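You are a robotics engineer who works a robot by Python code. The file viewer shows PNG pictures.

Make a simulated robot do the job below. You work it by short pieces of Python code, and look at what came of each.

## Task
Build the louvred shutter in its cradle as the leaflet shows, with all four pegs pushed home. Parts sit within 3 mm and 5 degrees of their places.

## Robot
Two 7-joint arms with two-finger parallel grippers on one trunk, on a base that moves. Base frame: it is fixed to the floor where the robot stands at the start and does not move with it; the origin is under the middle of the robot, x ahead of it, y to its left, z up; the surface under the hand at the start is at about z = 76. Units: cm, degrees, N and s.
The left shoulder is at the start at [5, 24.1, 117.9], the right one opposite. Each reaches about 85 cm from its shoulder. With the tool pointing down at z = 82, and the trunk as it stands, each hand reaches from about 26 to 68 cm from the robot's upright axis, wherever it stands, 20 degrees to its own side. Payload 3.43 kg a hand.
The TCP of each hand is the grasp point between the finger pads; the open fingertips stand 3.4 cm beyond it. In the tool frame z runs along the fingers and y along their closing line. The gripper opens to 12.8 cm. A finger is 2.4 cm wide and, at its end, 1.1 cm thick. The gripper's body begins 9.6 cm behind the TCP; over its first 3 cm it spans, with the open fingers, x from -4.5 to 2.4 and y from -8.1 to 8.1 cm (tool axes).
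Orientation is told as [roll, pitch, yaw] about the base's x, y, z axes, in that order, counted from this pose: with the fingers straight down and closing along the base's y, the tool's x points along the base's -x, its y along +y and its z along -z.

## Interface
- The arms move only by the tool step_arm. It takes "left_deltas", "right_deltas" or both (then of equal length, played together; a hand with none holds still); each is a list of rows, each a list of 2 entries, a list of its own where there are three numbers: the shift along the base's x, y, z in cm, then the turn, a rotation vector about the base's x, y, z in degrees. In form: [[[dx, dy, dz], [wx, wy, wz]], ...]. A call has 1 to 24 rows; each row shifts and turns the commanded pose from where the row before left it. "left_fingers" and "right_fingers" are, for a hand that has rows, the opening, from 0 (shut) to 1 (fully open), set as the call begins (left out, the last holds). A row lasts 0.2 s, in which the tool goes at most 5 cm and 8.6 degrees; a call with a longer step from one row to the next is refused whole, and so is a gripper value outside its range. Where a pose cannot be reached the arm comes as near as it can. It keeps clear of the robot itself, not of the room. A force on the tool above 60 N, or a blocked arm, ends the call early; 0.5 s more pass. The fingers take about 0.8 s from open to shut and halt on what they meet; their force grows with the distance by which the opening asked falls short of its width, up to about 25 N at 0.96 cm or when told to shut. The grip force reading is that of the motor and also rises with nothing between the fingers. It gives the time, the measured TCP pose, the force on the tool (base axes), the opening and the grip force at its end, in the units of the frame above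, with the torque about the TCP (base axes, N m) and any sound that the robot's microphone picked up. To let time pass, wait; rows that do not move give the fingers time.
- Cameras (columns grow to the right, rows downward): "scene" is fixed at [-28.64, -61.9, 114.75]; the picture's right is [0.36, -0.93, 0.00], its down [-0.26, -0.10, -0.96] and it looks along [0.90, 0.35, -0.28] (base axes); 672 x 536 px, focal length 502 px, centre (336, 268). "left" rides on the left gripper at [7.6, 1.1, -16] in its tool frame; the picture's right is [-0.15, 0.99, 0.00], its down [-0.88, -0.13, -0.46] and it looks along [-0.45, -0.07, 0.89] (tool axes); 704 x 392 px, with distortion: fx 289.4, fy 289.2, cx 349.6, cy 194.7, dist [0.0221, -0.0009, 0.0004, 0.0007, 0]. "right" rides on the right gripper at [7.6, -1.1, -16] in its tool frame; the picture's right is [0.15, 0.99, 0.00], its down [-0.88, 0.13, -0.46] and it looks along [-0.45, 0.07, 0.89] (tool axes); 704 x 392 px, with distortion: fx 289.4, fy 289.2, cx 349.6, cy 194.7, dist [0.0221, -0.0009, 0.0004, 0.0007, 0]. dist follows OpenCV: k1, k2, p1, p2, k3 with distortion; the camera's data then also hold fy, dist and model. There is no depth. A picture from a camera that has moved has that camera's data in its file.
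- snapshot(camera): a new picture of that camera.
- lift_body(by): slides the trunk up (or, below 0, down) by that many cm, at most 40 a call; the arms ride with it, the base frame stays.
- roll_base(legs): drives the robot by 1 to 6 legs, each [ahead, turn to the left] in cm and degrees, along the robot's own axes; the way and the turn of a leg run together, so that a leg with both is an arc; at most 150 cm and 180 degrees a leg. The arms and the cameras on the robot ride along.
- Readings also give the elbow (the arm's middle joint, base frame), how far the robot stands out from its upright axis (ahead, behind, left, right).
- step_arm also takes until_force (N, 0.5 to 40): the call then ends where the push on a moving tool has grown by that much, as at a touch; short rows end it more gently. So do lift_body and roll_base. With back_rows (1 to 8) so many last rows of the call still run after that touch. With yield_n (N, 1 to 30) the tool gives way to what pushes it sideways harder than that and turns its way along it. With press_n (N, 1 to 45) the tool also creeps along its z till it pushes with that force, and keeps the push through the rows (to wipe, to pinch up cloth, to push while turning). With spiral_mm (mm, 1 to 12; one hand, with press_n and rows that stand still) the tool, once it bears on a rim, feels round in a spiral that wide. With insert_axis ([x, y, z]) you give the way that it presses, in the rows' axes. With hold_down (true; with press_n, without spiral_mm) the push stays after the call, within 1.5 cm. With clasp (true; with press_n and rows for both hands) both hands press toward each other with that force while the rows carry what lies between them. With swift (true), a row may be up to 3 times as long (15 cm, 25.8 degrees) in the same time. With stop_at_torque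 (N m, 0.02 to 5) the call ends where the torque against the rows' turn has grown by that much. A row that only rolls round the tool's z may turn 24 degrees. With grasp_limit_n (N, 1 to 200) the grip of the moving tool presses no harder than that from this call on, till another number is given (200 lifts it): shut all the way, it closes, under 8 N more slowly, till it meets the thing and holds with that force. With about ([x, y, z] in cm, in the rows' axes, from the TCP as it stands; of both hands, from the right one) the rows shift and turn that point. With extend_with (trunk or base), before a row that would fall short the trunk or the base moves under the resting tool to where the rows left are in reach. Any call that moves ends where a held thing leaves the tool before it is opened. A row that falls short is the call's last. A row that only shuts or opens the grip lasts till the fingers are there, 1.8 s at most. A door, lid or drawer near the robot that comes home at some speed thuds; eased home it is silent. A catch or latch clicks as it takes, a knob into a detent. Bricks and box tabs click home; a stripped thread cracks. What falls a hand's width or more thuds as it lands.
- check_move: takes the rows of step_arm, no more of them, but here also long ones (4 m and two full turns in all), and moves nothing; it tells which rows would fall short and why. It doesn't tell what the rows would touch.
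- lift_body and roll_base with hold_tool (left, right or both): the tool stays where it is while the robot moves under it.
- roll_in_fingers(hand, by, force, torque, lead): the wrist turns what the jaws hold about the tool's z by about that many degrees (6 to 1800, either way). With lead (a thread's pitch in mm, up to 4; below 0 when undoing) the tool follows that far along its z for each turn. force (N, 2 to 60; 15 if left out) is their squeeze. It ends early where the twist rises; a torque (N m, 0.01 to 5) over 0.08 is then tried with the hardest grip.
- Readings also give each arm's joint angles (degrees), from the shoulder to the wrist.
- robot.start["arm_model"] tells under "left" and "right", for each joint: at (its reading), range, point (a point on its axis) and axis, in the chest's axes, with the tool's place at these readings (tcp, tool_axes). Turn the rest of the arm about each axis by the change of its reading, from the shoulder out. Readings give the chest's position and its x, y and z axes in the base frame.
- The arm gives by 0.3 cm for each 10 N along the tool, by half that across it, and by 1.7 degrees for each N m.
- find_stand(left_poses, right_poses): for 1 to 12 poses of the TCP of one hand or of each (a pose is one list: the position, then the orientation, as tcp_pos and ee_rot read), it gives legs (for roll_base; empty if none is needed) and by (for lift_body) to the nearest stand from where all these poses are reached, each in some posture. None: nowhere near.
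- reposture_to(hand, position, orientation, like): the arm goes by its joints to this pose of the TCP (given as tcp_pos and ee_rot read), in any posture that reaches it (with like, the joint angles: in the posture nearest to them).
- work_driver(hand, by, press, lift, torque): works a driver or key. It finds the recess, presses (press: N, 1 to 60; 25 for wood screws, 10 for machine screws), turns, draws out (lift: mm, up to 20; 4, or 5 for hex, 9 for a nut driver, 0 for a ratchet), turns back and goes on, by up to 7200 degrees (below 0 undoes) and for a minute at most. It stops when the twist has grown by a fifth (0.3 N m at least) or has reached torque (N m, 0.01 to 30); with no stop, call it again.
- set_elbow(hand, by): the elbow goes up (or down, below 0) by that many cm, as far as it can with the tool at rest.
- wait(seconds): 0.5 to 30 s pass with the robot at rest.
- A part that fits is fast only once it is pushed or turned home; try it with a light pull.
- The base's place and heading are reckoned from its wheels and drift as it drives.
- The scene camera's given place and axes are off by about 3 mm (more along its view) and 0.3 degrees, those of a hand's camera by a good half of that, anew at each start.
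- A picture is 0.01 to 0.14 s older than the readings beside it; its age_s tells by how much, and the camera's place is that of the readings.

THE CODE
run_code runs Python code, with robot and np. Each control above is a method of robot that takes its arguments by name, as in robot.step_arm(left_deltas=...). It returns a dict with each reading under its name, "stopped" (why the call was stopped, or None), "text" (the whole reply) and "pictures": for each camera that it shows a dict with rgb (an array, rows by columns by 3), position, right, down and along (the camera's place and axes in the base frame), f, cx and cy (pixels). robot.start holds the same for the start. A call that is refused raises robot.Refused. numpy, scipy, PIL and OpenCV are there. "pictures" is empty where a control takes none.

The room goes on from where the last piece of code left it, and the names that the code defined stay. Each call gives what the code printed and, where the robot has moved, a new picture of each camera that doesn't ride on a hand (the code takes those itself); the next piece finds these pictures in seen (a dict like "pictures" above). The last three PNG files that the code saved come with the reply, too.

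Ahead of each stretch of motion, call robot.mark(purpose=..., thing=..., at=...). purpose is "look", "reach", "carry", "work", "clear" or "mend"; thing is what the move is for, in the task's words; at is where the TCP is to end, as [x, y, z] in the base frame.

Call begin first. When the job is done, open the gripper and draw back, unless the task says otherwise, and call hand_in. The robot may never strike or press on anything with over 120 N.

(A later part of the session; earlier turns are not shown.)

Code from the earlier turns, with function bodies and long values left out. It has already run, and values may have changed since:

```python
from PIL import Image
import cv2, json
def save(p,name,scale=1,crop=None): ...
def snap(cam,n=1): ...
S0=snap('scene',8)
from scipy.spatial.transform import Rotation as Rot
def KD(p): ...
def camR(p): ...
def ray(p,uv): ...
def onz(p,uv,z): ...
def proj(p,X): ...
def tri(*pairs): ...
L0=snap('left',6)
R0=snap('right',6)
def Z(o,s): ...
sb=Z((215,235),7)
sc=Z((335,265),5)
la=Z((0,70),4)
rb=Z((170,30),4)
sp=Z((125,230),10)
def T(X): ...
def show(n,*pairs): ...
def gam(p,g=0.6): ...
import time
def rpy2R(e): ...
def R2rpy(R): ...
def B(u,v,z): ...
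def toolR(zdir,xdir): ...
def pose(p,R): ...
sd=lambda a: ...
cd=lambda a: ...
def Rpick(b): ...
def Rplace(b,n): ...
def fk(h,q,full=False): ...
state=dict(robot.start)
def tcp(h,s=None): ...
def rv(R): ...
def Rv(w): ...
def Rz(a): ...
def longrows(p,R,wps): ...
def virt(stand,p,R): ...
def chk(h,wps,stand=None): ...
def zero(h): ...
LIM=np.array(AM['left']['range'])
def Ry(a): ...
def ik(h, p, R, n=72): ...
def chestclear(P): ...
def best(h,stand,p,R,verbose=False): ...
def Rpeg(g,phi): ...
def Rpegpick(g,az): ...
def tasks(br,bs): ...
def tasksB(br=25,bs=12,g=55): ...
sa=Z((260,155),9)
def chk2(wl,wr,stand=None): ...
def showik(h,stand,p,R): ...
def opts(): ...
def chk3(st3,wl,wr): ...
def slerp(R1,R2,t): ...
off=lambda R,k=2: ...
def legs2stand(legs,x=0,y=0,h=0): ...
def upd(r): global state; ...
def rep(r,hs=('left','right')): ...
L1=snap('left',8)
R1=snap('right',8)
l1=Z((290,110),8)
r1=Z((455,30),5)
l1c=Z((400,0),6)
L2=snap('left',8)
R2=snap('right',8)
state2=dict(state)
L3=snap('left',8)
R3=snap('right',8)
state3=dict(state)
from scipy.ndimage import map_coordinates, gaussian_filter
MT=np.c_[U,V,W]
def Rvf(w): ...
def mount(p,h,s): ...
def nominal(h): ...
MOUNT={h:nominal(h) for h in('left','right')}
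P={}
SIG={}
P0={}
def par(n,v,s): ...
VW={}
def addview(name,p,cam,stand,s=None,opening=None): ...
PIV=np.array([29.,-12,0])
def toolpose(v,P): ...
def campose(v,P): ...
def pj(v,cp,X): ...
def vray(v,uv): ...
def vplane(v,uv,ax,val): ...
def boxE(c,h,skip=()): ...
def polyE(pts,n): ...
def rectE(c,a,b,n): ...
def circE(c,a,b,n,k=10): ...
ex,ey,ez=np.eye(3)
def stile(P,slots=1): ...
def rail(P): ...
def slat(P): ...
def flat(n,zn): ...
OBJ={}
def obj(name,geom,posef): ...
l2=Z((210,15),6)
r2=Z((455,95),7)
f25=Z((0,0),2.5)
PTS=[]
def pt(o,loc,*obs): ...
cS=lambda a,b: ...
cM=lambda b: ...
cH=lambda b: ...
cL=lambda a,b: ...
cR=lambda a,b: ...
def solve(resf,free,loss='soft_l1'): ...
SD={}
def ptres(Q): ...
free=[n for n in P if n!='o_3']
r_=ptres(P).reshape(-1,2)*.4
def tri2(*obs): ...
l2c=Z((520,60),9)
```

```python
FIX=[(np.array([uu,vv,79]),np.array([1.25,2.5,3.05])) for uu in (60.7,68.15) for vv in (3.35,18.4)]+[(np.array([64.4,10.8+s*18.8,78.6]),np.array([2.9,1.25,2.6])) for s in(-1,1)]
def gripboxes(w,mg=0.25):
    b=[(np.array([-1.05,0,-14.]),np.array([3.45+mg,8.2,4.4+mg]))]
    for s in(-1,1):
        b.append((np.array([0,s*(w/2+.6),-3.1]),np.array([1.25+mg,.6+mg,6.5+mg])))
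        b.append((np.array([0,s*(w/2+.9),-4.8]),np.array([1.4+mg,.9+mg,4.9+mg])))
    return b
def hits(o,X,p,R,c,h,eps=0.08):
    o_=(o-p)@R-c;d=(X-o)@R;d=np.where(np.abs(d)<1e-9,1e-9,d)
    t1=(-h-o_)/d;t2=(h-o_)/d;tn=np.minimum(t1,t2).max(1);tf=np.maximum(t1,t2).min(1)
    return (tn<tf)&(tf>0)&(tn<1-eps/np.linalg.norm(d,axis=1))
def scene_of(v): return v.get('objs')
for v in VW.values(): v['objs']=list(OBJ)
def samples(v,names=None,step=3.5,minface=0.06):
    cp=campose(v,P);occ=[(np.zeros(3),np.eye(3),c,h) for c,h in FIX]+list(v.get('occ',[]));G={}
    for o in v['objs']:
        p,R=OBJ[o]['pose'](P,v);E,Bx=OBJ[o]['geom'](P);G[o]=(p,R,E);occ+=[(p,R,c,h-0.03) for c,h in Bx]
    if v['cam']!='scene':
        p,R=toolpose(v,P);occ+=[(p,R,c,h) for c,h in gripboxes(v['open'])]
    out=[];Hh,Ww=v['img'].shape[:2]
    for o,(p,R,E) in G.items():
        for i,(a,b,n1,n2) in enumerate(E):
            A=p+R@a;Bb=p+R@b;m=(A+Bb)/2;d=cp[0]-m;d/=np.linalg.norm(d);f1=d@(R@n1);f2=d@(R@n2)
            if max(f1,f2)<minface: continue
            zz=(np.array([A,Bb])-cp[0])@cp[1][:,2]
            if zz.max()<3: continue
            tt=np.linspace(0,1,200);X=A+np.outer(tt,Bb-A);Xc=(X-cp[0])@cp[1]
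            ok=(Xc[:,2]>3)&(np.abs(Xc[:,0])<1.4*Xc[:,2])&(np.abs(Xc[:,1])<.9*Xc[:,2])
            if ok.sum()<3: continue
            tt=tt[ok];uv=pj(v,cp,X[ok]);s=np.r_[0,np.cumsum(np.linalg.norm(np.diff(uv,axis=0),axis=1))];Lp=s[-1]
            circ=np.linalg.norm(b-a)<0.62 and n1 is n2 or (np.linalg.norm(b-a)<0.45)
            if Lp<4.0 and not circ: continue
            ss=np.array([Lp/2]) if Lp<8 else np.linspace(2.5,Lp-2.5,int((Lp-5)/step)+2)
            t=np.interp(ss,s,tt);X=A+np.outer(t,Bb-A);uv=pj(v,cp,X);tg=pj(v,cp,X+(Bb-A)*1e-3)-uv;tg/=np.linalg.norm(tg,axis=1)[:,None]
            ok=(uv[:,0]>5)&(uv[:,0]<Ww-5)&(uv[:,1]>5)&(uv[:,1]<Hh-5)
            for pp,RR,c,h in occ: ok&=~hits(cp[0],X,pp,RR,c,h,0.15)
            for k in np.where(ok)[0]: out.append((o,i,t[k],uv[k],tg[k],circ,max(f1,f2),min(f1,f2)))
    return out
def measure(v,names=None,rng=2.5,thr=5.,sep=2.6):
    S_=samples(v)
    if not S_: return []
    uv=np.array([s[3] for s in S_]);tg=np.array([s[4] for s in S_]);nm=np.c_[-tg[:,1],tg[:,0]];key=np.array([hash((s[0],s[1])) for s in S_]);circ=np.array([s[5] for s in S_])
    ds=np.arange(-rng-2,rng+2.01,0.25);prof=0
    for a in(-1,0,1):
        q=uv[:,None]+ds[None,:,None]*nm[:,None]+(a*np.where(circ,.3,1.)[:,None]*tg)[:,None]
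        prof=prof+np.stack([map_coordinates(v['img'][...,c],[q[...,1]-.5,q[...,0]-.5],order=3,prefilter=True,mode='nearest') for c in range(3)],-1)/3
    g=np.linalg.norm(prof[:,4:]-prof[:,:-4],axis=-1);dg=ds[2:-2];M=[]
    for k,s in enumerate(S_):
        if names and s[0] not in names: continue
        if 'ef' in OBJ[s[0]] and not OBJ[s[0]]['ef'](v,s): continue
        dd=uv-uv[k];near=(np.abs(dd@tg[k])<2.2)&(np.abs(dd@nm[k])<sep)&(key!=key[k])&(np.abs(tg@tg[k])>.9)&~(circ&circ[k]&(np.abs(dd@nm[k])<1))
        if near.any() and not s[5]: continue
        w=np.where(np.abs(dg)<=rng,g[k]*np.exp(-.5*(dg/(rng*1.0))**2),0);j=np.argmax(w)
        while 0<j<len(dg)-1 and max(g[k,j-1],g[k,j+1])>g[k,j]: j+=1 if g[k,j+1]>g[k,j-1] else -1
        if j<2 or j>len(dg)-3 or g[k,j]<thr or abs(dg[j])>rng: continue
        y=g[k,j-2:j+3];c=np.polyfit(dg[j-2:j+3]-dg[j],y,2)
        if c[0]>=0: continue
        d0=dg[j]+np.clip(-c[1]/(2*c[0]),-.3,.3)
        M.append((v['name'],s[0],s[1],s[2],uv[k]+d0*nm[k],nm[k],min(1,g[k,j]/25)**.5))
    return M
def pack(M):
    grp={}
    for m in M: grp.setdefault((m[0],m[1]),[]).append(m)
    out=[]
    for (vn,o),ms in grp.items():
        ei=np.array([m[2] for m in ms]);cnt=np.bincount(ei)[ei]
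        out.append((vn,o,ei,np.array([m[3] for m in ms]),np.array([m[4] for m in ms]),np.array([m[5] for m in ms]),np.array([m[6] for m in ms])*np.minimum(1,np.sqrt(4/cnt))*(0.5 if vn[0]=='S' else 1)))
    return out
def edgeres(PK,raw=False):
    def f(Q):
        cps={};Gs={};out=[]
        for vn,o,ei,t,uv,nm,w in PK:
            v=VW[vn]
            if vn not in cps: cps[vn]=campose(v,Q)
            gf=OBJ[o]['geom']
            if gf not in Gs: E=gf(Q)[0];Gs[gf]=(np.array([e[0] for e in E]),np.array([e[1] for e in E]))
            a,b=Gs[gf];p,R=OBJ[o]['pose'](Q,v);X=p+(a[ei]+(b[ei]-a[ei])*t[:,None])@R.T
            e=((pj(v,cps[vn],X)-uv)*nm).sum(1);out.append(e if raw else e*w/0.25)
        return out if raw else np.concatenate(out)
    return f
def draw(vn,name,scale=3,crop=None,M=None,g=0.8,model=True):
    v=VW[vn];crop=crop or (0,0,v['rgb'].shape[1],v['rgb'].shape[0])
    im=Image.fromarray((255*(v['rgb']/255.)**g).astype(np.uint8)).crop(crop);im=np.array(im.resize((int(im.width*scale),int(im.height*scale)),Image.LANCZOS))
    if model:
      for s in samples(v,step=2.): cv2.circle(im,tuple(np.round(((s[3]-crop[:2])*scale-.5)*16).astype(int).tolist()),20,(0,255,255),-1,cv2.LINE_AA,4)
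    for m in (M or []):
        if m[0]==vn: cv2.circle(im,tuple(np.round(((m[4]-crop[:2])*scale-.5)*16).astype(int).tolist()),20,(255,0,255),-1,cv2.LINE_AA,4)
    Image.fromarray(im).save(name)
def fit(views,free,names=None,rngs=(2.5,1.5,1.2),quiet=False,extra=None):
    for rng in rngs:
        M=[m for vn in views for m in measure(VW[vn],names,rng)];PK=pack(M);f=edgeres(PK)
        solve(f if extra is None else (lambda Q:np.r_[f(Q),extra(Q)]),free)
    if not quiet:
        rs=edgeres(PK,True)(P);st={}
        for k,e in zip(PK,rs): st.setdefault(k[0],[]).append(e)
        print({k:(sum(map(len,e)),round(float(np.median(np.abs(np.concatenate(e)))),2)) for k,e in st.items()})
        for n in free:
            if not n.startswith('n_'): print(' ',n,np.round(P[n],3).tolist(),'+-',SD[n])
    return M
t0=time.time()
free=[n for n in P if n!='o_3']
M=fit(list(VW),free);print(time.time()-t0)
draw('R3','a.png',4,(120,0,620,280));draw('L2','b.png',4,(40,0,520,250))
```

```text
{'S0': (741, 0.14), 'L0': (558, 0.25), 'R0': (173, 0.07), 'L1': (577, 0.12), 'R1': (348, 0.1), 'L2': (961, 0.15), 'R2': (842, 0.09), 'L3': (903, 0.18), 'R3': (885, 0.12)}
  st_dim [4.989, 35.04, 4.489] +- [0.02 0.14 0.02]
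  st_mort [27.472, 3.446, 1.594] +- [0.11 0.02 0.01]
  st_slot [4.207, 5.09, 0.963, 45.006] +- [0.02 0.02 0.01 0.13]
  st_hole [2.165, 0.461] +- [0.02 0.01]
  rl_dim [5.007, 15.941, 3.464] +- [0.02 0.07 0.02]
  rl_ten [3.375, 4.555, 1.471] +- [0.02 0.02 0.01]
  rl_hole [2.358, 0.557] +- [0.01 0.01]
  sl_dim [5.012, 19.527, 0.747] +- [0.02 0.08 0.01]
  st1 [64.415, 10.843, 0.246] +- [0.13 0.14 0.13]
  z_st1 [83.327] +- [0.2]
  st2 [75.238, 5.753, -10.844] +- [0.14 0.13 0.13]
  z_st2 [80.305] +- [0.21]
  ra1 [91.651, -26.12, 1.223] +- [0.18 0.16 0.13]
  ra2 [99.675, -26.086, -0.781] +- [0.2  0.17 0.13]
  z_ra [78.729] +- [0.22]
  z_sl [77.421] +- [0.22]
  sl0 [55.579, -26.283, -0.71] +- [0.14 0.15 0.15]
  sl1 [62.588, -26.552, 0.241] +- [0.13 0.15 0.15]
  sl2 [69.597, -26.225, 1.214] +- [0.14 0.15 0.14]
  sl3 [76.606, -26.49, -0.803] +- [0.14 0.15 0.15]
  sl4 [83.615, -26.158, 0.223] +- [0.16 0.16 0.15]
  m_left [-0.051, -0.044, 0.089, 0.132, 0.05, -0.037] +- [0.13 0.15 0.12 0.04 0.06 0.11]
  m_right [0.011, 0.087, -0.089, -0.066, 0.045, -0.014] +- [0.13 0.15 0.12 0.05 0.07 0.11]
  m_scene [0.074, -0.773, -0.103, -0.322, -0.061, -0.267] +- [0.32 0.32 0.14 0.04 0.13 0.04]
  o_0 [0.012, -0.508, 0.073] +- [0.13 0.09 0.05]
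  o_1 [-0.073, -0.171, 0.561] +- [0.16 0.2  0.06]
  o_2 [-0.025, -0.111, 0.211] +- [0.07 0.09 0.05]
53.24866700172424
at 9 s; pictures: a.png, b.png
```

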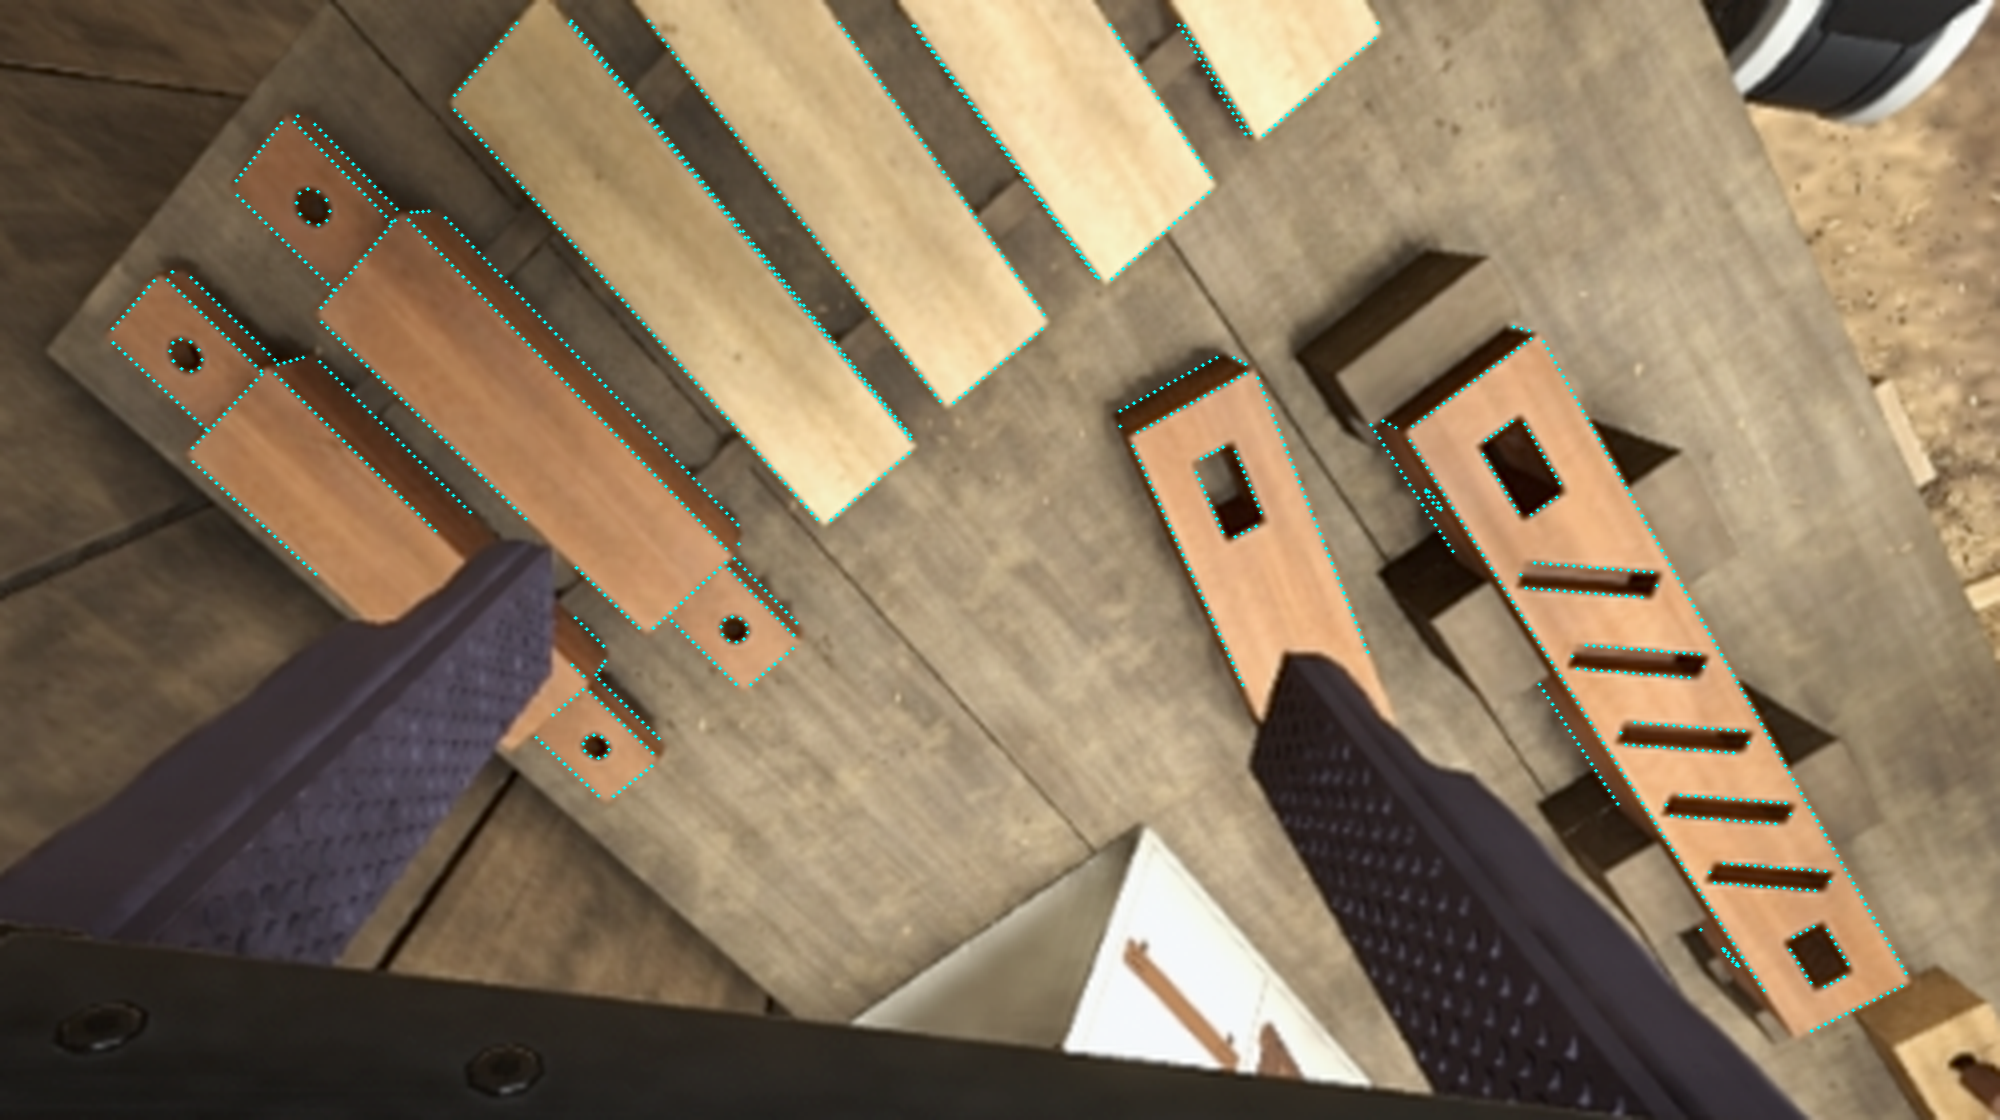

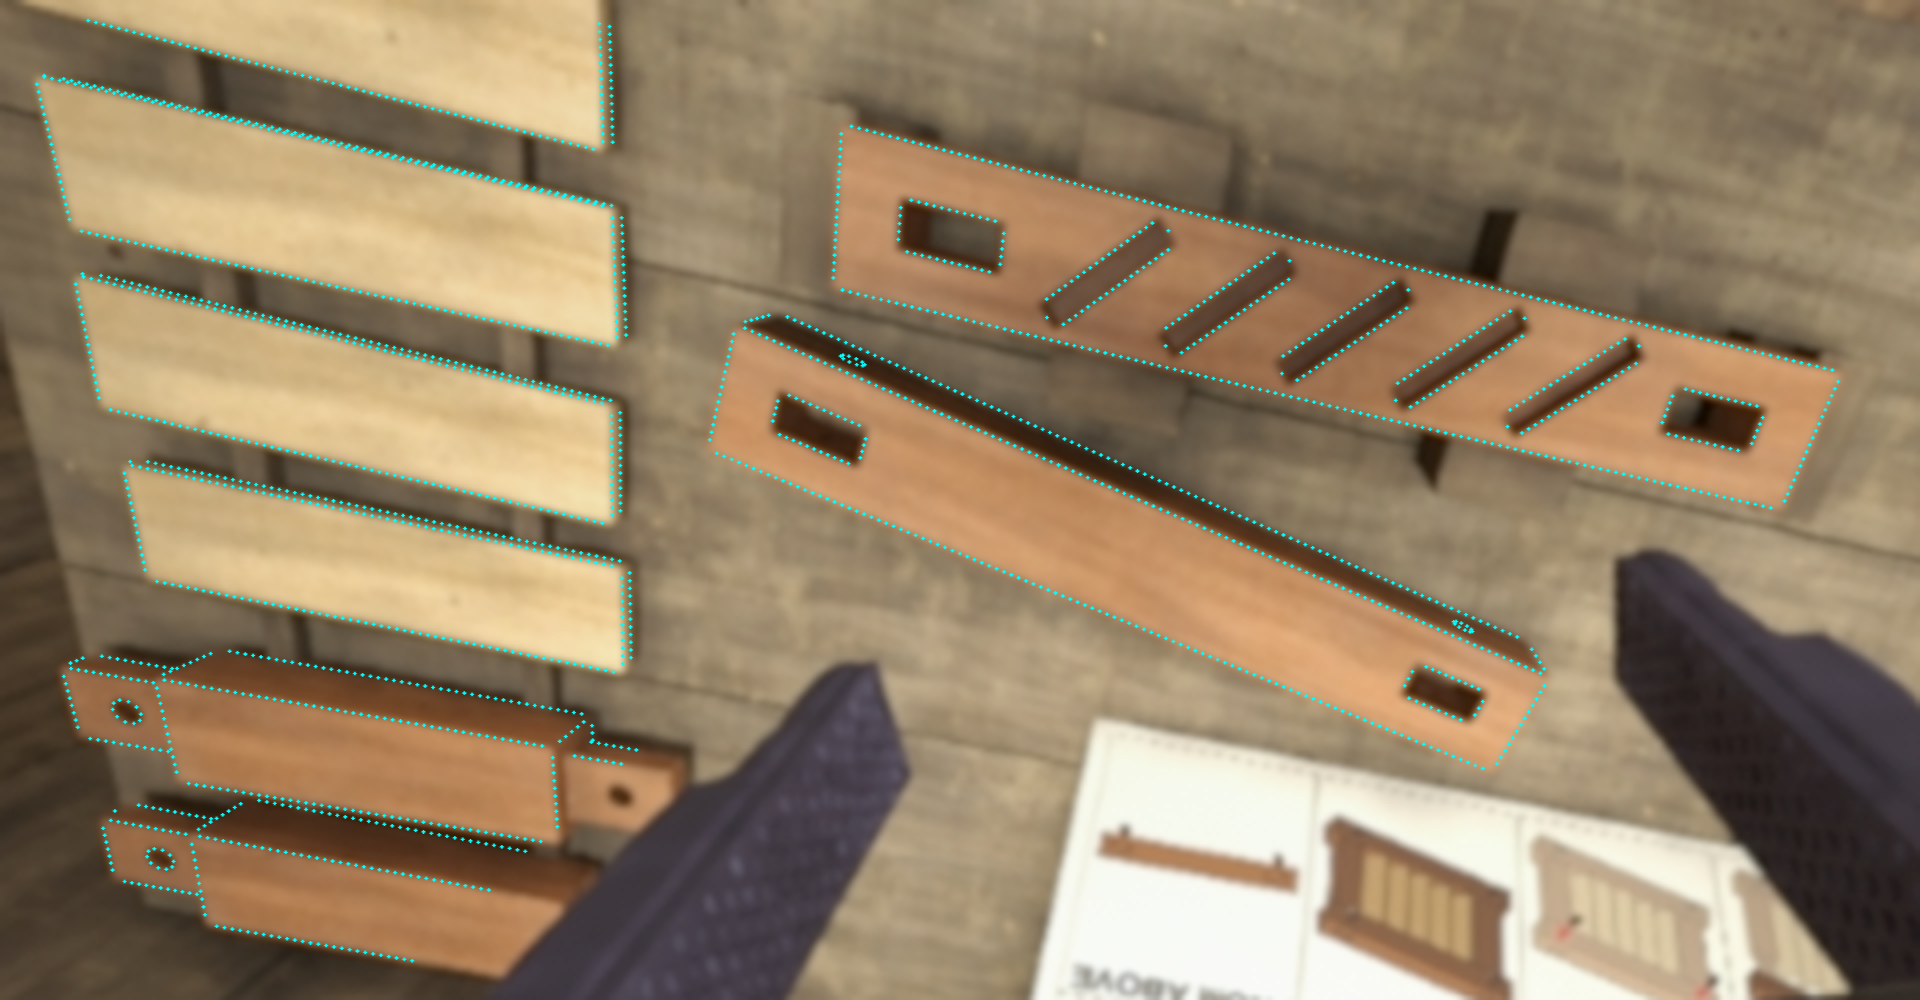

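```python
v=VW['S0']
for n,uv,ax,val in [('left',(282,60),0,34.25-2.4),('left',(282,60),0,34.25-3),('right',(389,58),0,34.25+2.4),('right',(389,58),0,34.25+3),('right',(389,58),0,34.25+4.5),('railL',(281,80),0,34.25-2.4),('railR',(388,78),0,34.25+2.4),('fingL',(274,94),0,34.25-1.2),('fingR',(400,93),0,34.25+1.2)]:
    d=ray(S0,uv);o=S0['position'];X=o+d*(val-o[0])/d[0];print(n,X-np.array([34.25,-37.59,108.99]))
# from here on all poses are in table axes (u,v,z)
def cur(h):
    p,R=tcp(h);return MT.T@p,MT.T@R
def RpickT(b): return toolR([0,cd(b),-sd(b)],[0,sd(b),cd(b)])
def RplaceT(b,n): n=np.array(n,float);return toolR(n*sd(b)-ez*cd(b),-n*cd(b)-ez*sd(b))
def RpegpickT(g,az): return MT.T@Rpegpick(g,az)
def RpegT(g,phi): return MT.T@Rpeg(g,phi)
def dense(wps,blend=0.45,n=40):
    # corner-rounded path through poses
    seg=lambda a,b,t:(a[0]+(b[0]-a[0])*t,slerp(a[1],b[1],t))
    out=[wps[0]];a=wps[0]
    for i in range(1,len(wps)-1):
        bl=wps[i][2] if len(wps[i])>2 else blend
        s=seg(wps[i],wps[i-1],bl);e=seg(wps[i],wps[i+1],bl)
        out+=[seg(a,s,t) for t in np.linspace(0,1,n)[1:]]
        out+=[seg(seg(s,wps[i],t),seg(wps[i],e,t),t) for t in np.linspace(0,1,n)[1:]];a=e
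    out+=[seg(a,wps[-1],t) for t in np.linspace(0,1,n)[1:]]
    return out
def plan(start,wps,vmax=4.6,wmax=8.2):
    D=dense([start]+list(wps));c=[max(np.linalg.norm(b[0]-a[0])/vmax,np.linalg.norm(rv(b[1]@a[1].T))/wmax)+1e-9 for a,b in zip(D,D[1:])]
    return D,np.r_[0,np.cumsum(c)]
def weights(n):
    w=np.ones(n)
    if n>=6: w[0]=w[-1]=.4;w[1]=w[-2]=.8
    elif n>=3: w[0]=w[-1]=.6
    return w
def nrows(c):
    n=1
    while weights(n).sum()<c: n+=1
    return n
def resample(D,S,n):
    w=weights(n);t=np.r_[0,np.cumsum(w)]/w.sum()*S[-1];out=[]
    for x in t:
        i=min(np.searchsorted(S,x,'right')-1,len(D)-2);f=(x-S[i])/(S[i+1]-S[i])
        out.append((D[i][0]+(D[i+1][0]-D[i][0])*f,slerp(D[i][1],D[i+1][1],f)))
    return out
def torows(ps): return [[(MT@(b[0]-a[0])).tolist(),(MT@rv(b[1]@a[1].T)).tolist()] for a,b in zip(ps,ps[1:])]
CMD={}
def mkrows(left=None,right=None,vmax=4.6,wmax=8.2,start=None):
    pl={h:plan((start or {}).get(h) or cur(h),w,vmax,wmax) for h,w in(('left',left),('right',right)) if w}
    n=max(nrows(S[-1]) for D,S in pl.values())
    return {h:resample(D,S,n) for h,(D,S) in pl.items()}
def check(left=None,right=None,**k):
    ps=mkrows(left,right,**k);n=len(next(iter(ps.values())))-1
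    if n>24: ps={h:[p[int(round(i))] for i in np.linspace(0,n,25)] for h,p in ps.items()}
    return n,robot.check_move(**{h+'_deltas':torows(p) for h,p in ps.items()})['text']
def move(left=None,right=None,lf=None,rf=None,vmax=4.6,wmax=8.2,start=None,quiet=False,**kw):
    ps=mkrows(left,right,vmax,wmax,start);rows={h:torows(p) for h,p in ps.items()};n=len(next(iter(rows.values())))
    k=int(np.ceil(n/24));cuts=np.linspace(0,n,k+1).round().astype(int)
    for a,b in zip(cuts,cuts[1:]):
        args={h+'_deltas':r[a:b] for h,r in rows.items()}
        if lf is not None: args['left_fingers']=float(lf)
        if rf is not None: args['right_fingers']=float(rf)
        r=upd(robot.step_arm(**args,**kw))
        if r['stopped']: break
    for h,p in ps.items():
        CMD[h]=p[-1];c=cur(h)
        if not quiet: print(h,'rows',n,'err',c[0]-p[-1][0],rv(c[1]@p[-1][1].T))
    if not quiet or r['stopped']: rep(r,list(ps))
    return r
def mark(purpose,thing,p): robot.mark(purpose=purpose,thing=thing,at=[round(float(x),1) for x in MT@np.array(p)])
def railgrasp(n,b=30,a=-2.5,hh=-.3):
    p,R=OBJ[n]['pose'](P);Rt=R@RpickT(b);return p+R@np.array([0,a,hh])-3.4*Rt[:,2],Rt
g,Rg=railgrasp('ra1');print(g)
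pre=(g-3*Rg[:,2]+3.5*ez,Rg)
Lwait=(np.array([50,50,97.]),RpegpickT(50,35))
print(cur('left'),cur('right'))
print(check([Lwait],[pre]))
print(check([Lwait],[(np.array([88,-33,98.]),slerp(cur('right')[1],Rg,.65)),pre]))
```

```text
left [-2.4   6.32 13.34]
left [-3.    6.02 13.27]
right [ 2.4  -6.14 13.57]
right [ 3.   -5.97 13.64]
right [ 4.5  -5.55 13.82]
railL [-2.4   6.54 11.  ]
railR [ 2.4  -6.08 11.23]
fingL [-1.2   8.23  9.42]
fingR [ 1.2  -8.    9.35]
[ 91.77 -31.56  80.13]
(array([ 58.48,  20.52, 110.66]), array([[-0.74, -0.67, -0.  ],
       [-0.67,  0.74, -0.  ],
       [ 0.  ,  0.  , -1.  ]])) (array([ 80.  , -17.75, 108.83]), array([[-0.75, -0.67,  0.  ],
       [-0.67,  0.75,  0.  ],
       [ 0.  ,  0.  , -1.  ]]))
(23, 'every row is in reach')
(23, 'every row is in reach')
at 9 s; pictures: scene
```

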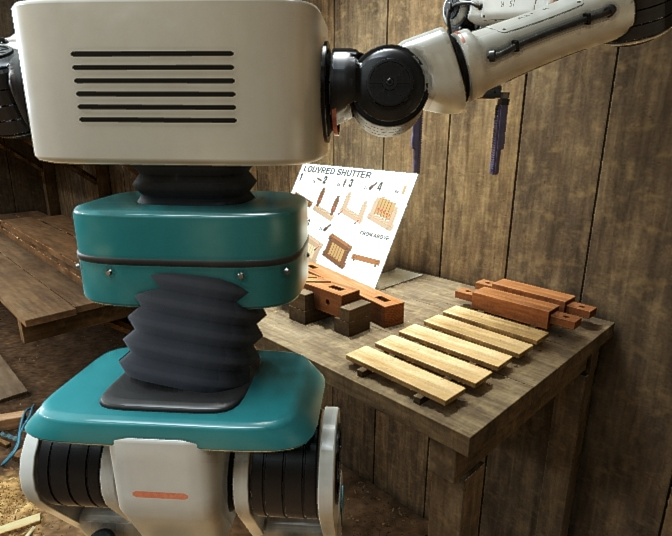

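```python
def boxpts(c,h,st=1.5):
    ax=[np.linspace(-x,x,max(2,int(2*x/st)+2)) for x in h];G=np.stack(np.meshgrid(*ax),-1).reshape(-1,3)
    return G[(np.abs(np.abs(G)-h)<1e-6).any(1)]+c
def handpts(w):
    d={'body':boxpts(np.array([-1.,0,-13.]),np.array([3.6,6.5,3.4])),'cam':boxpts(np.array([8.,0,-17.5]),np.array([2.3,3,2.3])),'wrist':boxpts(np.array([0,0,-22.]),np.array([4,4,5.5]))}
    d['fing']=np.vstack([boxpts(np.array([0,s*(w/2+.55),1.2]),np.array([1.2,.55,2.2]),.5) for s in(-1,1)]+[boxpts(np.array([0,s*(w/2+.85),-5.3]),np.array([1.2,.85,4.3]),.7) for s in(-1,1)])
    return d
lfR=Rvf([0,30,0])
ENV={'table':(np.array([78.3,11,74.]),np.eye(3),np.array([27.4,52.2,1.95])),'wall':(np.array([115.7,0,100.]),np.eye(3),np.array([10,200,100.])),
 'leaflet':(np.array([86.3+7.6,28.5,76+13.2]),lfR,np.array([.3,21.5,15.2])),'pegblk':(np.array([60.3,48.7,77.5]),np.eye(3),np.array([2.2,11.4,1.5]))}
for i,(c,h) in enumerate(FIX): ENV['cr%d'%i]=(c,np.eye(3),h)
LIVE={n:OBJ[n]['pose'] for n in OBJ}
def world(skip=()):
    d=dict(ENV)
    for n,pf in LIVE.items():
        if n in skip: continue
        p,R=pf(P)
        for k,(c,h) in enumerate(OBJ[n]['geom'](P)[1]): d[n+'.%d'%k]=(p+R@c,R,h)
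    return d
def sdf(X,c,R,h):
    q=np.abs((X-c)@R)-h;return np.linalg.norm(np.maximum(q,0),axis=1)+np.minimum(q.max(1),0)
def clear(h,wps,w=6.4,held=None,skip=(),start=None,top=5):
    D,S=plan(start or cur(h),wps);ps=resample(D,S,max(12,int(S[-1]*2)));H=handpts(w);Wd=world(skip);best_={}
    if held is not None: H['held']=held
    for i,(p,R) in enumerate(ps):
        for k,X in H.items():
            X=p+X@R.T
            for n,b in Wd.items():
                d=sdf(X,*b).min()
                if d<best_.get((k,n),(1e9,))[0]: best_[(k,n)]=(round(float(d),2),round(i/(len(ps)-1),2))
    return sorted([(v[0],k,v[1]) for k,v in best_.items()])[:top]
print(vplane(VW['S0'],sa(1425,167),1,7.0),vplane(VW['L2'],l2(622,988),2,76))
print(clear('right',[pre],9));print(clear('left',[Lwait],9))
# later left paths, as from the stand 10 cm back with the trunk at 121
sh=np.array([10*cd(41.7),10*sd(41.7),-3])
def shf(w): return [(x[0]+sh,x[1]) for x in w]
Rk=RpegpickT(50,35)
for vv,phi in ((-2.9,45),(24.6,20)):
    Ri=RpegT(50,phi)
    w=[Lwait]+shf([(np.array([60.3,40.4,80.8])-2.4*Rk[:,2],Rk),(np.array([60.3,40.4,88])-2.4*Rk[:,2],Rk),(np.array([50,28,92.]),slerp(Rk,Ri,.5)),(np.array([55,vv,81.1])-2.4*Ri[:,2],Ri),(np.array([60.5,vv,81.1])-2.4*Ri[:,2],Ri)])
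    print(rv(Ri@Rk.T),robot.check_move(left_deltas=torows([cur('left')]+w))['text'][:300])
```

```text
[102.36   7.   102.02] [84.36  4.58 76.  ]
[(1.93, ('fing', 'ra2.0'), 1.0), (2.78, ('fing', 'ra1.0'), 1.0), (3.74, ('fing', 'ra2.1'), 1.0), (4.04, ('wrist', 'wall'), 0.64), (4.59, ('fing', 'sl4.0'), 1.0)]
[(15.28, ('fing', 'pegblk'), 1.0), (17.65, ('fing', 'st1.0'), 0.64), (17.95, ('fing', 'table'), 1.0), (18.21, ('fing', 'cr5'), 0.74), (20.93, ('fing', 'cr1'), 0.52)]
[ 122.05  -10.68 -122.05] left hand would fall short: row 4 (row 4: joint 5 at its end (1 is at the shoulder); short by 12.3 cm and 73.0 degrees; another posture of the arm reaches the last pose; with extend_with the robot looks for a place from which the rows are in reach)
[-119.27  -15.7   119.27] every row is in reach
at 9 s; pictures: scene
```

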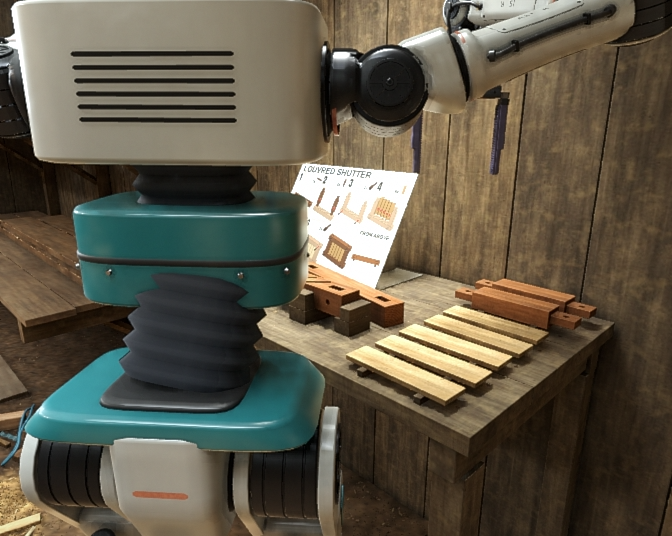

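```python
def chestT(s=None):
    s=s or state
    return MT.T@np.array(s['chest position']),MT.T@np.array(s['chest axes']).T
def follow(h,wps,q0=None,start=None,chest=None,show=6):
    c,Rc=chest or chestT();q=np.array(q0 if q0 is not None else state[h+'_joint angles'],float)
    D,S=plan(start or cur(h),wps);ps=resample(D,S,max(12,int(S[-1]*1.5)));out=[]
    for p,R in ps:
        r=ik(h,Rc.T@(p-c),Rc.T@R,120)
        if r is None: out.append(None);continue
        Q,E,Wp,m,_=r;Q=Q+360*np.round((q-Q)/360);m=np.minimum(Q-LIM[:,0],LIM[:,1]-Q);m[:,3]=99
        cost=((Q-q)**2).sum(1)+6*(np.maximum(0,25-m)**2).sum(1)*.2
        i=np.argmin(cost);q=Q[i];out.append((q,m[i].min(),c+Rc@E[i]))
    for i in np.linspace(0,len(out)-1,show).round().astype(int):
        print('   ',None if out[i] is None else (out[i][0].round(0),round(out[i][1]),out[i][2].round(0)))
    return q
print(chestT())
Rl0=cur('left')[1];print(rv(Lwait[1]@Rl0.T))
q=follow('left',[Lwait])
def slerp2(R1,R2,t,other=False):
    w=rv(R2@R1.T)
    if other: w=w*(1-360/np.linalg.norm(w))
    return Rv(w*t)@R1
for vv,phi,oth in ((-2.9,45,True),(24.6,20,False)):
    Ri=RpegT(50,phi)
    w=shf([(np.array([60.3,40.4,80.8])-2.4*Rk[:,2],Rk),(np.array([60.3,40.4,88])-2.4*Rk[:,2],Rk),(np.array([50,28,92.]),slerp2(Rk,Ri,.5,oth)),(np.array([55,vv,81.1])-2.4*Ri[:,2],Ri),(np.array([60.5,vv,81.1])-2.4*Ri[:,2],Ri)])
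    print(robot.check_move(left_deltas=torows([cur('left'),Lwait]+w))['text'][:300]);follow('left',w,q,Lwait)
print('right');follow('right',[pre])
```

```text
(array([ 29.31, -12.59, 117.93]), array([[ 0.75, -0.67, -0.  ],
       [ 0.67,  0.75,  0.  ],
       [-0.  , -0.  ,  1.  ]]))
[-57.42 -45.67 157.4 ]
    (array([ 116.,   20.,  -94.,   89.,  -66.,   95., -110.]), 20, array([ 31.,  33., 131.]))
    (array([110.,  36., -93.,  97., -69.,  85., -90.]), 30, array([ 24.,  38., 127.]))
    (array([ 115.,   52., -106.,  106.,  -69.,   64.,  -69.]), 41, array([ 15.,  39., 126.]))
    (array([ 121.,   65., -123.,  113.,  -81.,   41.,  -34.]), 24, array([  8.,  38., 125.]))
    (array([ 115.,   72., -124.,  116., -112.,   34.,   16.]), 23, array([  6.,  37., 122.]))
    (array([ 107.,   71., -120.,  115., -136.,   39.,   62.]), 27, array([  6.,  38., 120.]))
every row is in reach
    (array([ 107.,   71., -120.,  115., -136.,   39.,   62.]), 27, array([  6.,  38., 120.]))
    (array([  78.,   38., -104.,   87., -152.,   43.,   80.]), 12, array([ 24.,  38., 112.]))
    (array([  87.,   38., -103.,   93., -116.,   60.,  101.]), 44, array([ 24.,  39., 116.]))
    (array([  89.,   40., -103.,   94.,  -86.,   59.,  130.]), 42, array([ 24.,  39., 117.]))
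    (array([  81.,   39., -107.,  101.,  -76.,   36.,  166.]), 6, array([ 24.,  39., 113.]))
    (array([  75.,   19., -122.,   96.,  -27.,   -5.,  156.]), 16, array([ 33.,  34., 109.]))
every row is in reach
    (array([ 107.,   71., -120.,  115., -136.,   39.,   62.]), 27, array([  6.,  38., 120.]))
    (array([  74.,   36., -104.,   83., -158.,   40.,   81.]), 6, array([ 24.,  38., 110.]))
    (array([  85.,   41., -104.,   99., -130.,   56.,  108.]), 34, array([ 23.,  39., 115.]))
    (array([  89.,   45., -105.,  102., -108.,   53.,  138.]), 34, array([ 21.,  40., 117.]))
    (array([  84.,   46., -108.,   95.,  -89.,   37.,  159.]), 13, array([ 20.,  40., 115.]))
    (array([  82.,   34., -119.,   78.,  -48.,   18.,  156.]), 16, array([ 26.,  38., 113.]))
right
    (array([ -10.,  110.,   28.,  117.,  -65.,   95., -145.]), 20, array([ 71., -46., 129.]))
    (array([   2.,   98.,   10.,  109.,  -65.,   97., -137.]), 18, array([ 71., -49., 123.]))
    (array([  21.,  105.,  -30.,   97.,  -49.,   82., -138.]), 33, array([ 69., -50., 125.]))
    (array([  20.,  104.,  -48.,   83.,  -30.,   76., -139.]), 33, array([ 69., -50., 124.]))
    (array([  16.,   98.,  -61.,   69.,   -7.,   75., -138.]), 34, array([ 70., -50., 121.]))
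    (array([  33.,   91.,  -89.,   58.,   12.,   76., -133.]), 39, array([ 70., -50., 117.]))
at 9 s; pictures: scene
```

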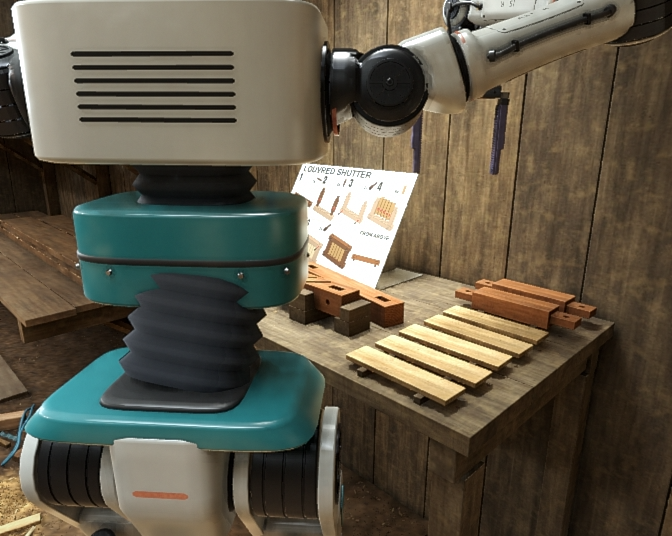

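```python
mark('reach','rail',g)
r=move(left=[Lwait],right=[pre],lf=0.35,rf=0.5)
def look(name,cam,stand,n=4,objs=None):
    p=snap(cam,n);v=addview(name,p,cam,stand,state);v['objs']=list(objs or LIVE);return v
look('R4','right',3);look('L4','left',3)
draw('R4','a.png',2.5);draw('L4','b.png',2.5)
```

```text
left rows 23 err [0.09 0.16 0.04] [ 0.16 -0.01  0.15]
right rows 23 err [0.06 0.05 0.16] [-0.   -0.   -0.02]
t 14.1 stopped None base [21.91, -23.72, 17.4] chest [21.5, -23.56, 118.18]
  left uvz [50.09 50.16 97.04] rot [-0.2, 50.1, -169.4] F [-0.23 -0.21  0.5 ] M [-0.01 -0.03  0.01] open 4.44 gf 0.0 q [84.5, 73.2, -95.2, 114.3, -135.1, 43.9, 54.5]
  right uvz [ 91.89 -34.11  85.29] rot [0.0, 60.0, -113.2] F [0.68 0.2  0.  ] M [-0.   -0.01  0.  ] open 6.46 gf 0.1 q [-22.6, 55.6, 37.4, 58.2, -62.7, 91.6, -100.3]
   {"left joints allow a turn about the tool's z of": [240.0, -120.0], "right joints allow a turn about the tool's z of": [300.0, -70.0]}
at 14 s; pictures: scene, a.png, b.png
```

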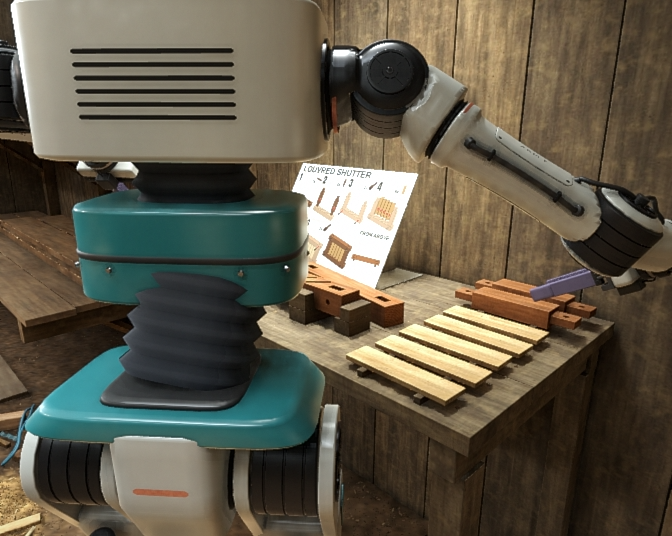

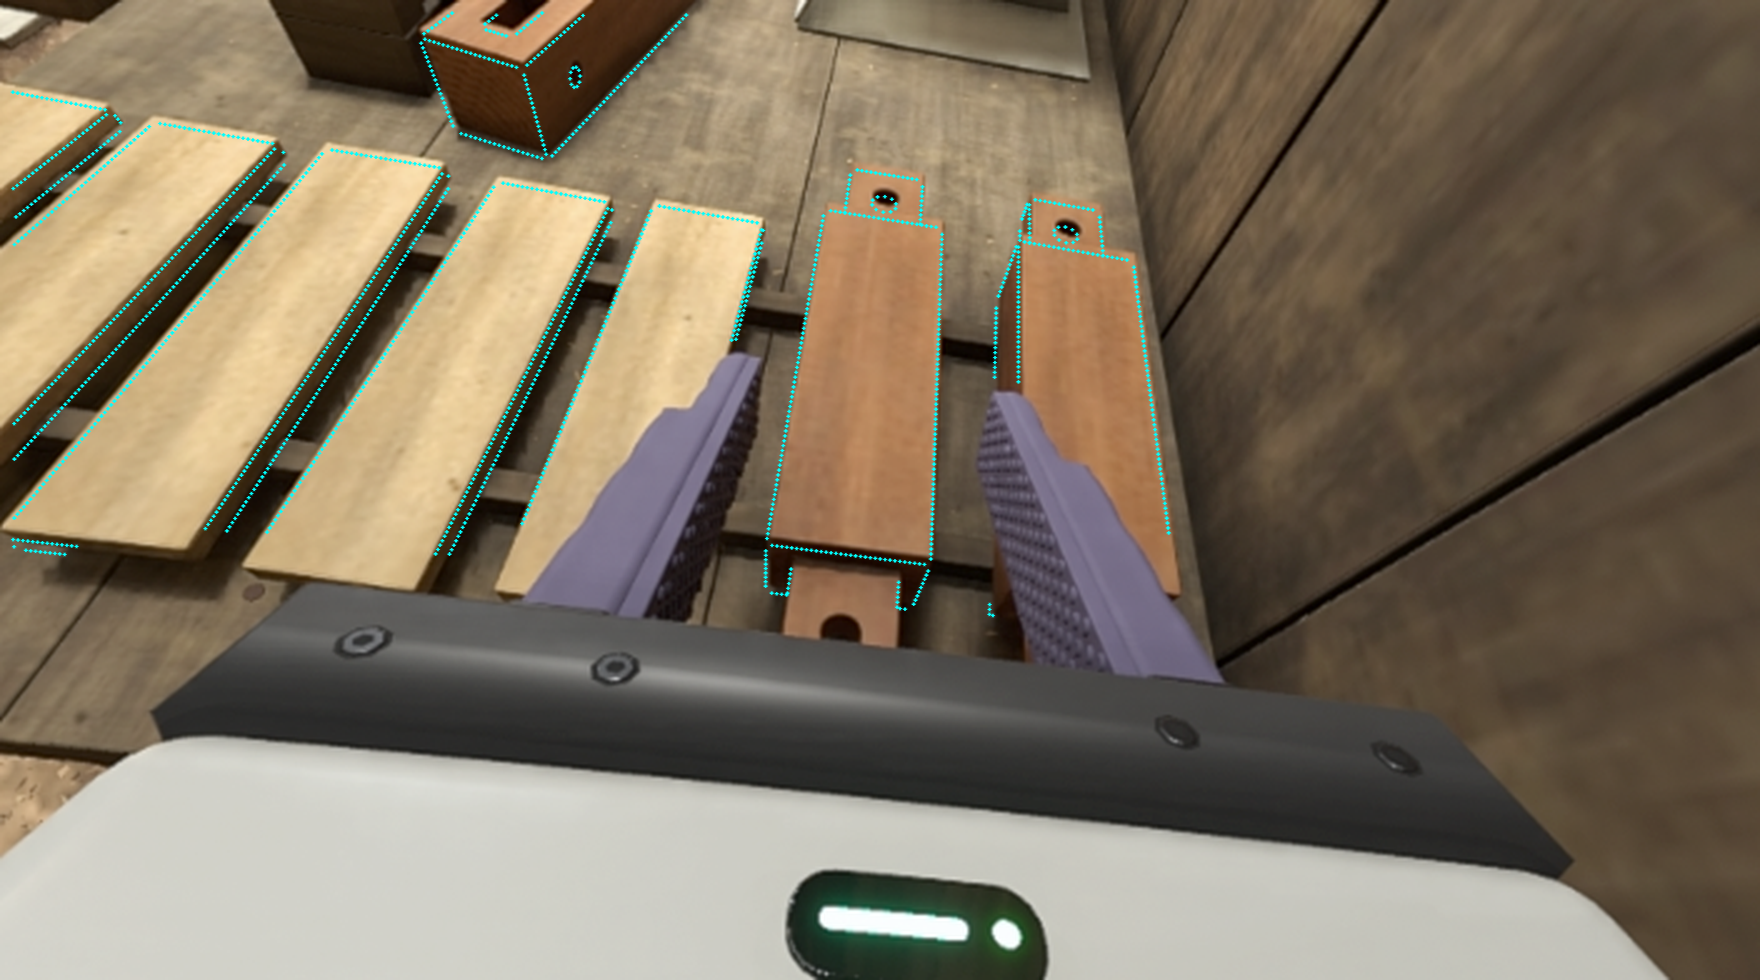

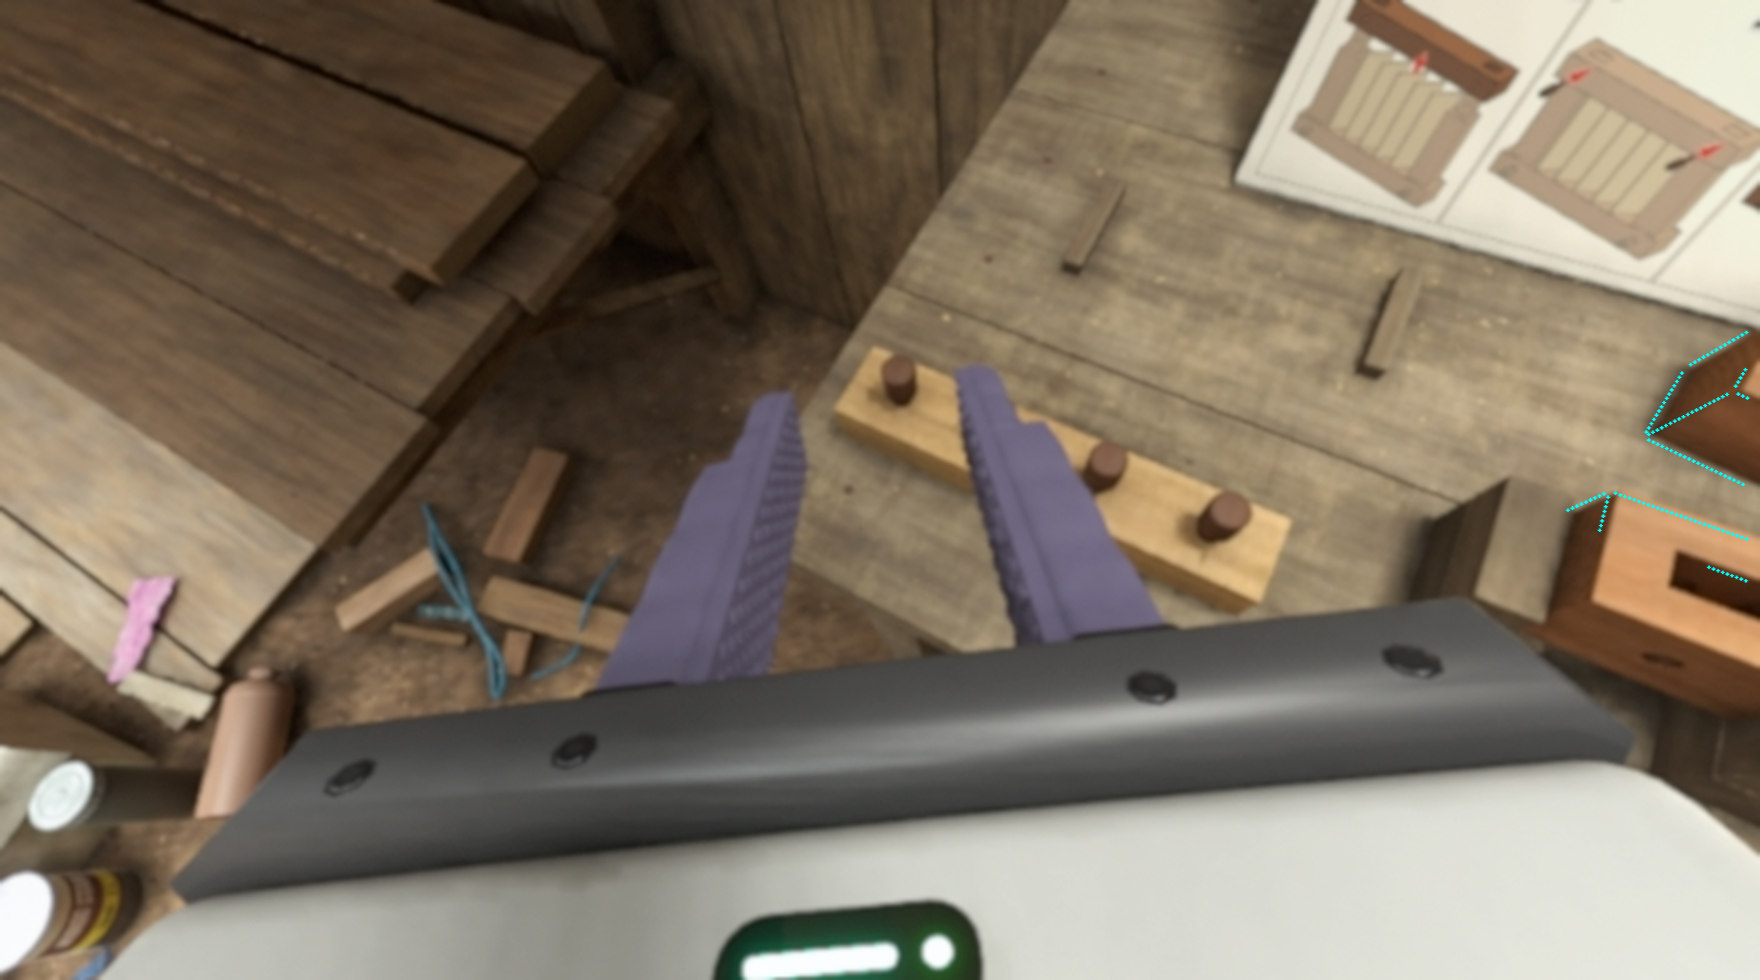

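```python
t0=time.time()
M=fit(['R4'],['n_R4','m_right','z_ra','z_sl','z_st2','ra1','ra2'],rngs=(4,2.5),quiet=True)
free=[n for n in P if n not in('o_3',)]
M=fit(list(VW),free,rngs=(2.5,1.3));print(time.time()-t0)
print(P['n_R4'],P['n_R3'],P['n_L3'],P['n_L4'])
draw('R4','a.png',3.5,(150,0,600,300))
print([vplane(VW['R4'],f25(*xy),2,P['z_st2'][0]-4.5) for xy in [(1128,130),(1163,340),(1200,560)]])
```

```text
{'S0': (747, 0.16), 'L0': (563, 0.28), 'R0': (165, 0.06), 'L1': (588, 0.16), 'R1': (342, 0.09), 'L2': (972, 0.16), 'R2': (874, 0.08), 'L3': (914, 0.19), 'R3': (884, 0.09), 'R4': (909, 0.15), 'L4': (63, 0.25)}
  st_dim [4.971, 34.941, 4.495] +- [0.01 0.02 0.01]
  st_mort [27.399, 3.435, 1.591] +- [0.02 0.01 0.01]
  st_slot [4.196, 5.076, 0.961, 45.026] +- [0.   0.01 0.01 0.13]
  st_hole [2.191, 0.482] +- [0.02 0.01]
  rl_dim [4.938, 15.901, 3.467] +- [0.01 0.01 0.01]
  rl_ten [3.343, 4.529, 1.484] +- [0.01 0.01 0.01]
  rl_hole [2.346, 0.562] +- [0.01 0.  ]
  sl_dim [4.964, 19.442, 0.768] +- [0.01 0.02 0.01]
  st1 [64.501, 10.775, 0.293] +- [0.04 0.05 0.03]
  z_st1 [83.468] +- [0.09]
  st2 [75.298, 5.714, -10.814] +- [0.04 0.05 0.04]
  z_st2 [80.469] +- [0.09]
  ra1 [91.665, -26.042, 1.219] +- [0.04 0.06 0.04]
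  ra2 [99.656, -25.999, -0.743] +- [0.04 0.06 0.04]
  z_ra [78.9] +- [0.09]
  z_sl [77.584] +- [0.09]
  sl0 [55.719, -26.249, -0.683] +- [0.05 0.06 0.07]
  sl1 [62.701, -26.504, 0.26] +- [0.04 0.06 0.06]
  sl2 [69.692, -26.165, 1.251] +- [0.04 0.06 0.06]
  sl3 [76.688, -26.427, -0.755] +- [0.04 0.06 0.06]
  sl4 [83.675, -26.091, 0.255] +- [0.04 0.06 0.08]
  m_left [-0.059, -0.193, 0.072, 0.116, 0.082, -0.08] +- [0.06 0.04 0.11 0.04 0.03 0.04]
  m_right [-0.057, 0.062, -0.065, -0.119, 0.068, -0.051] +- [0.06 0.04 0.1  0.04 0.03 0.04]
  m_scene [0.431, -0.627, -0.087, -0.308, -0.101, -0.299] +- [0.1  0.11 0.12 0.04 0.05 0.03]
  o_0 [0.093, -0.531, 0.088] +- [0.05 0.05 0.05]
  o_1 [0.059, 0.011, 0.545] +- [0.06 0.09 0.05]
  o_2 [-0.011, -0.036, 0.198] +- [0.05 0.06 0.04]
61.259904623031616
[-0.01  0.   -0.03 -0.    0.03  0.01] [-0.01  0.02  0.05  0.04 -0.04  0.03] [ 0.02 -0.01  0.05 -0.01 -0.05 -0.02] [0.01 0.01 0.01 0.02 0.01 0.03]
[array([105.68,  -0.01,  75.97]), array([105.71, -17.84,  75.97]), array([105.7 , -29.82,  75.97])]
at 14 s; pictures: a.png
```

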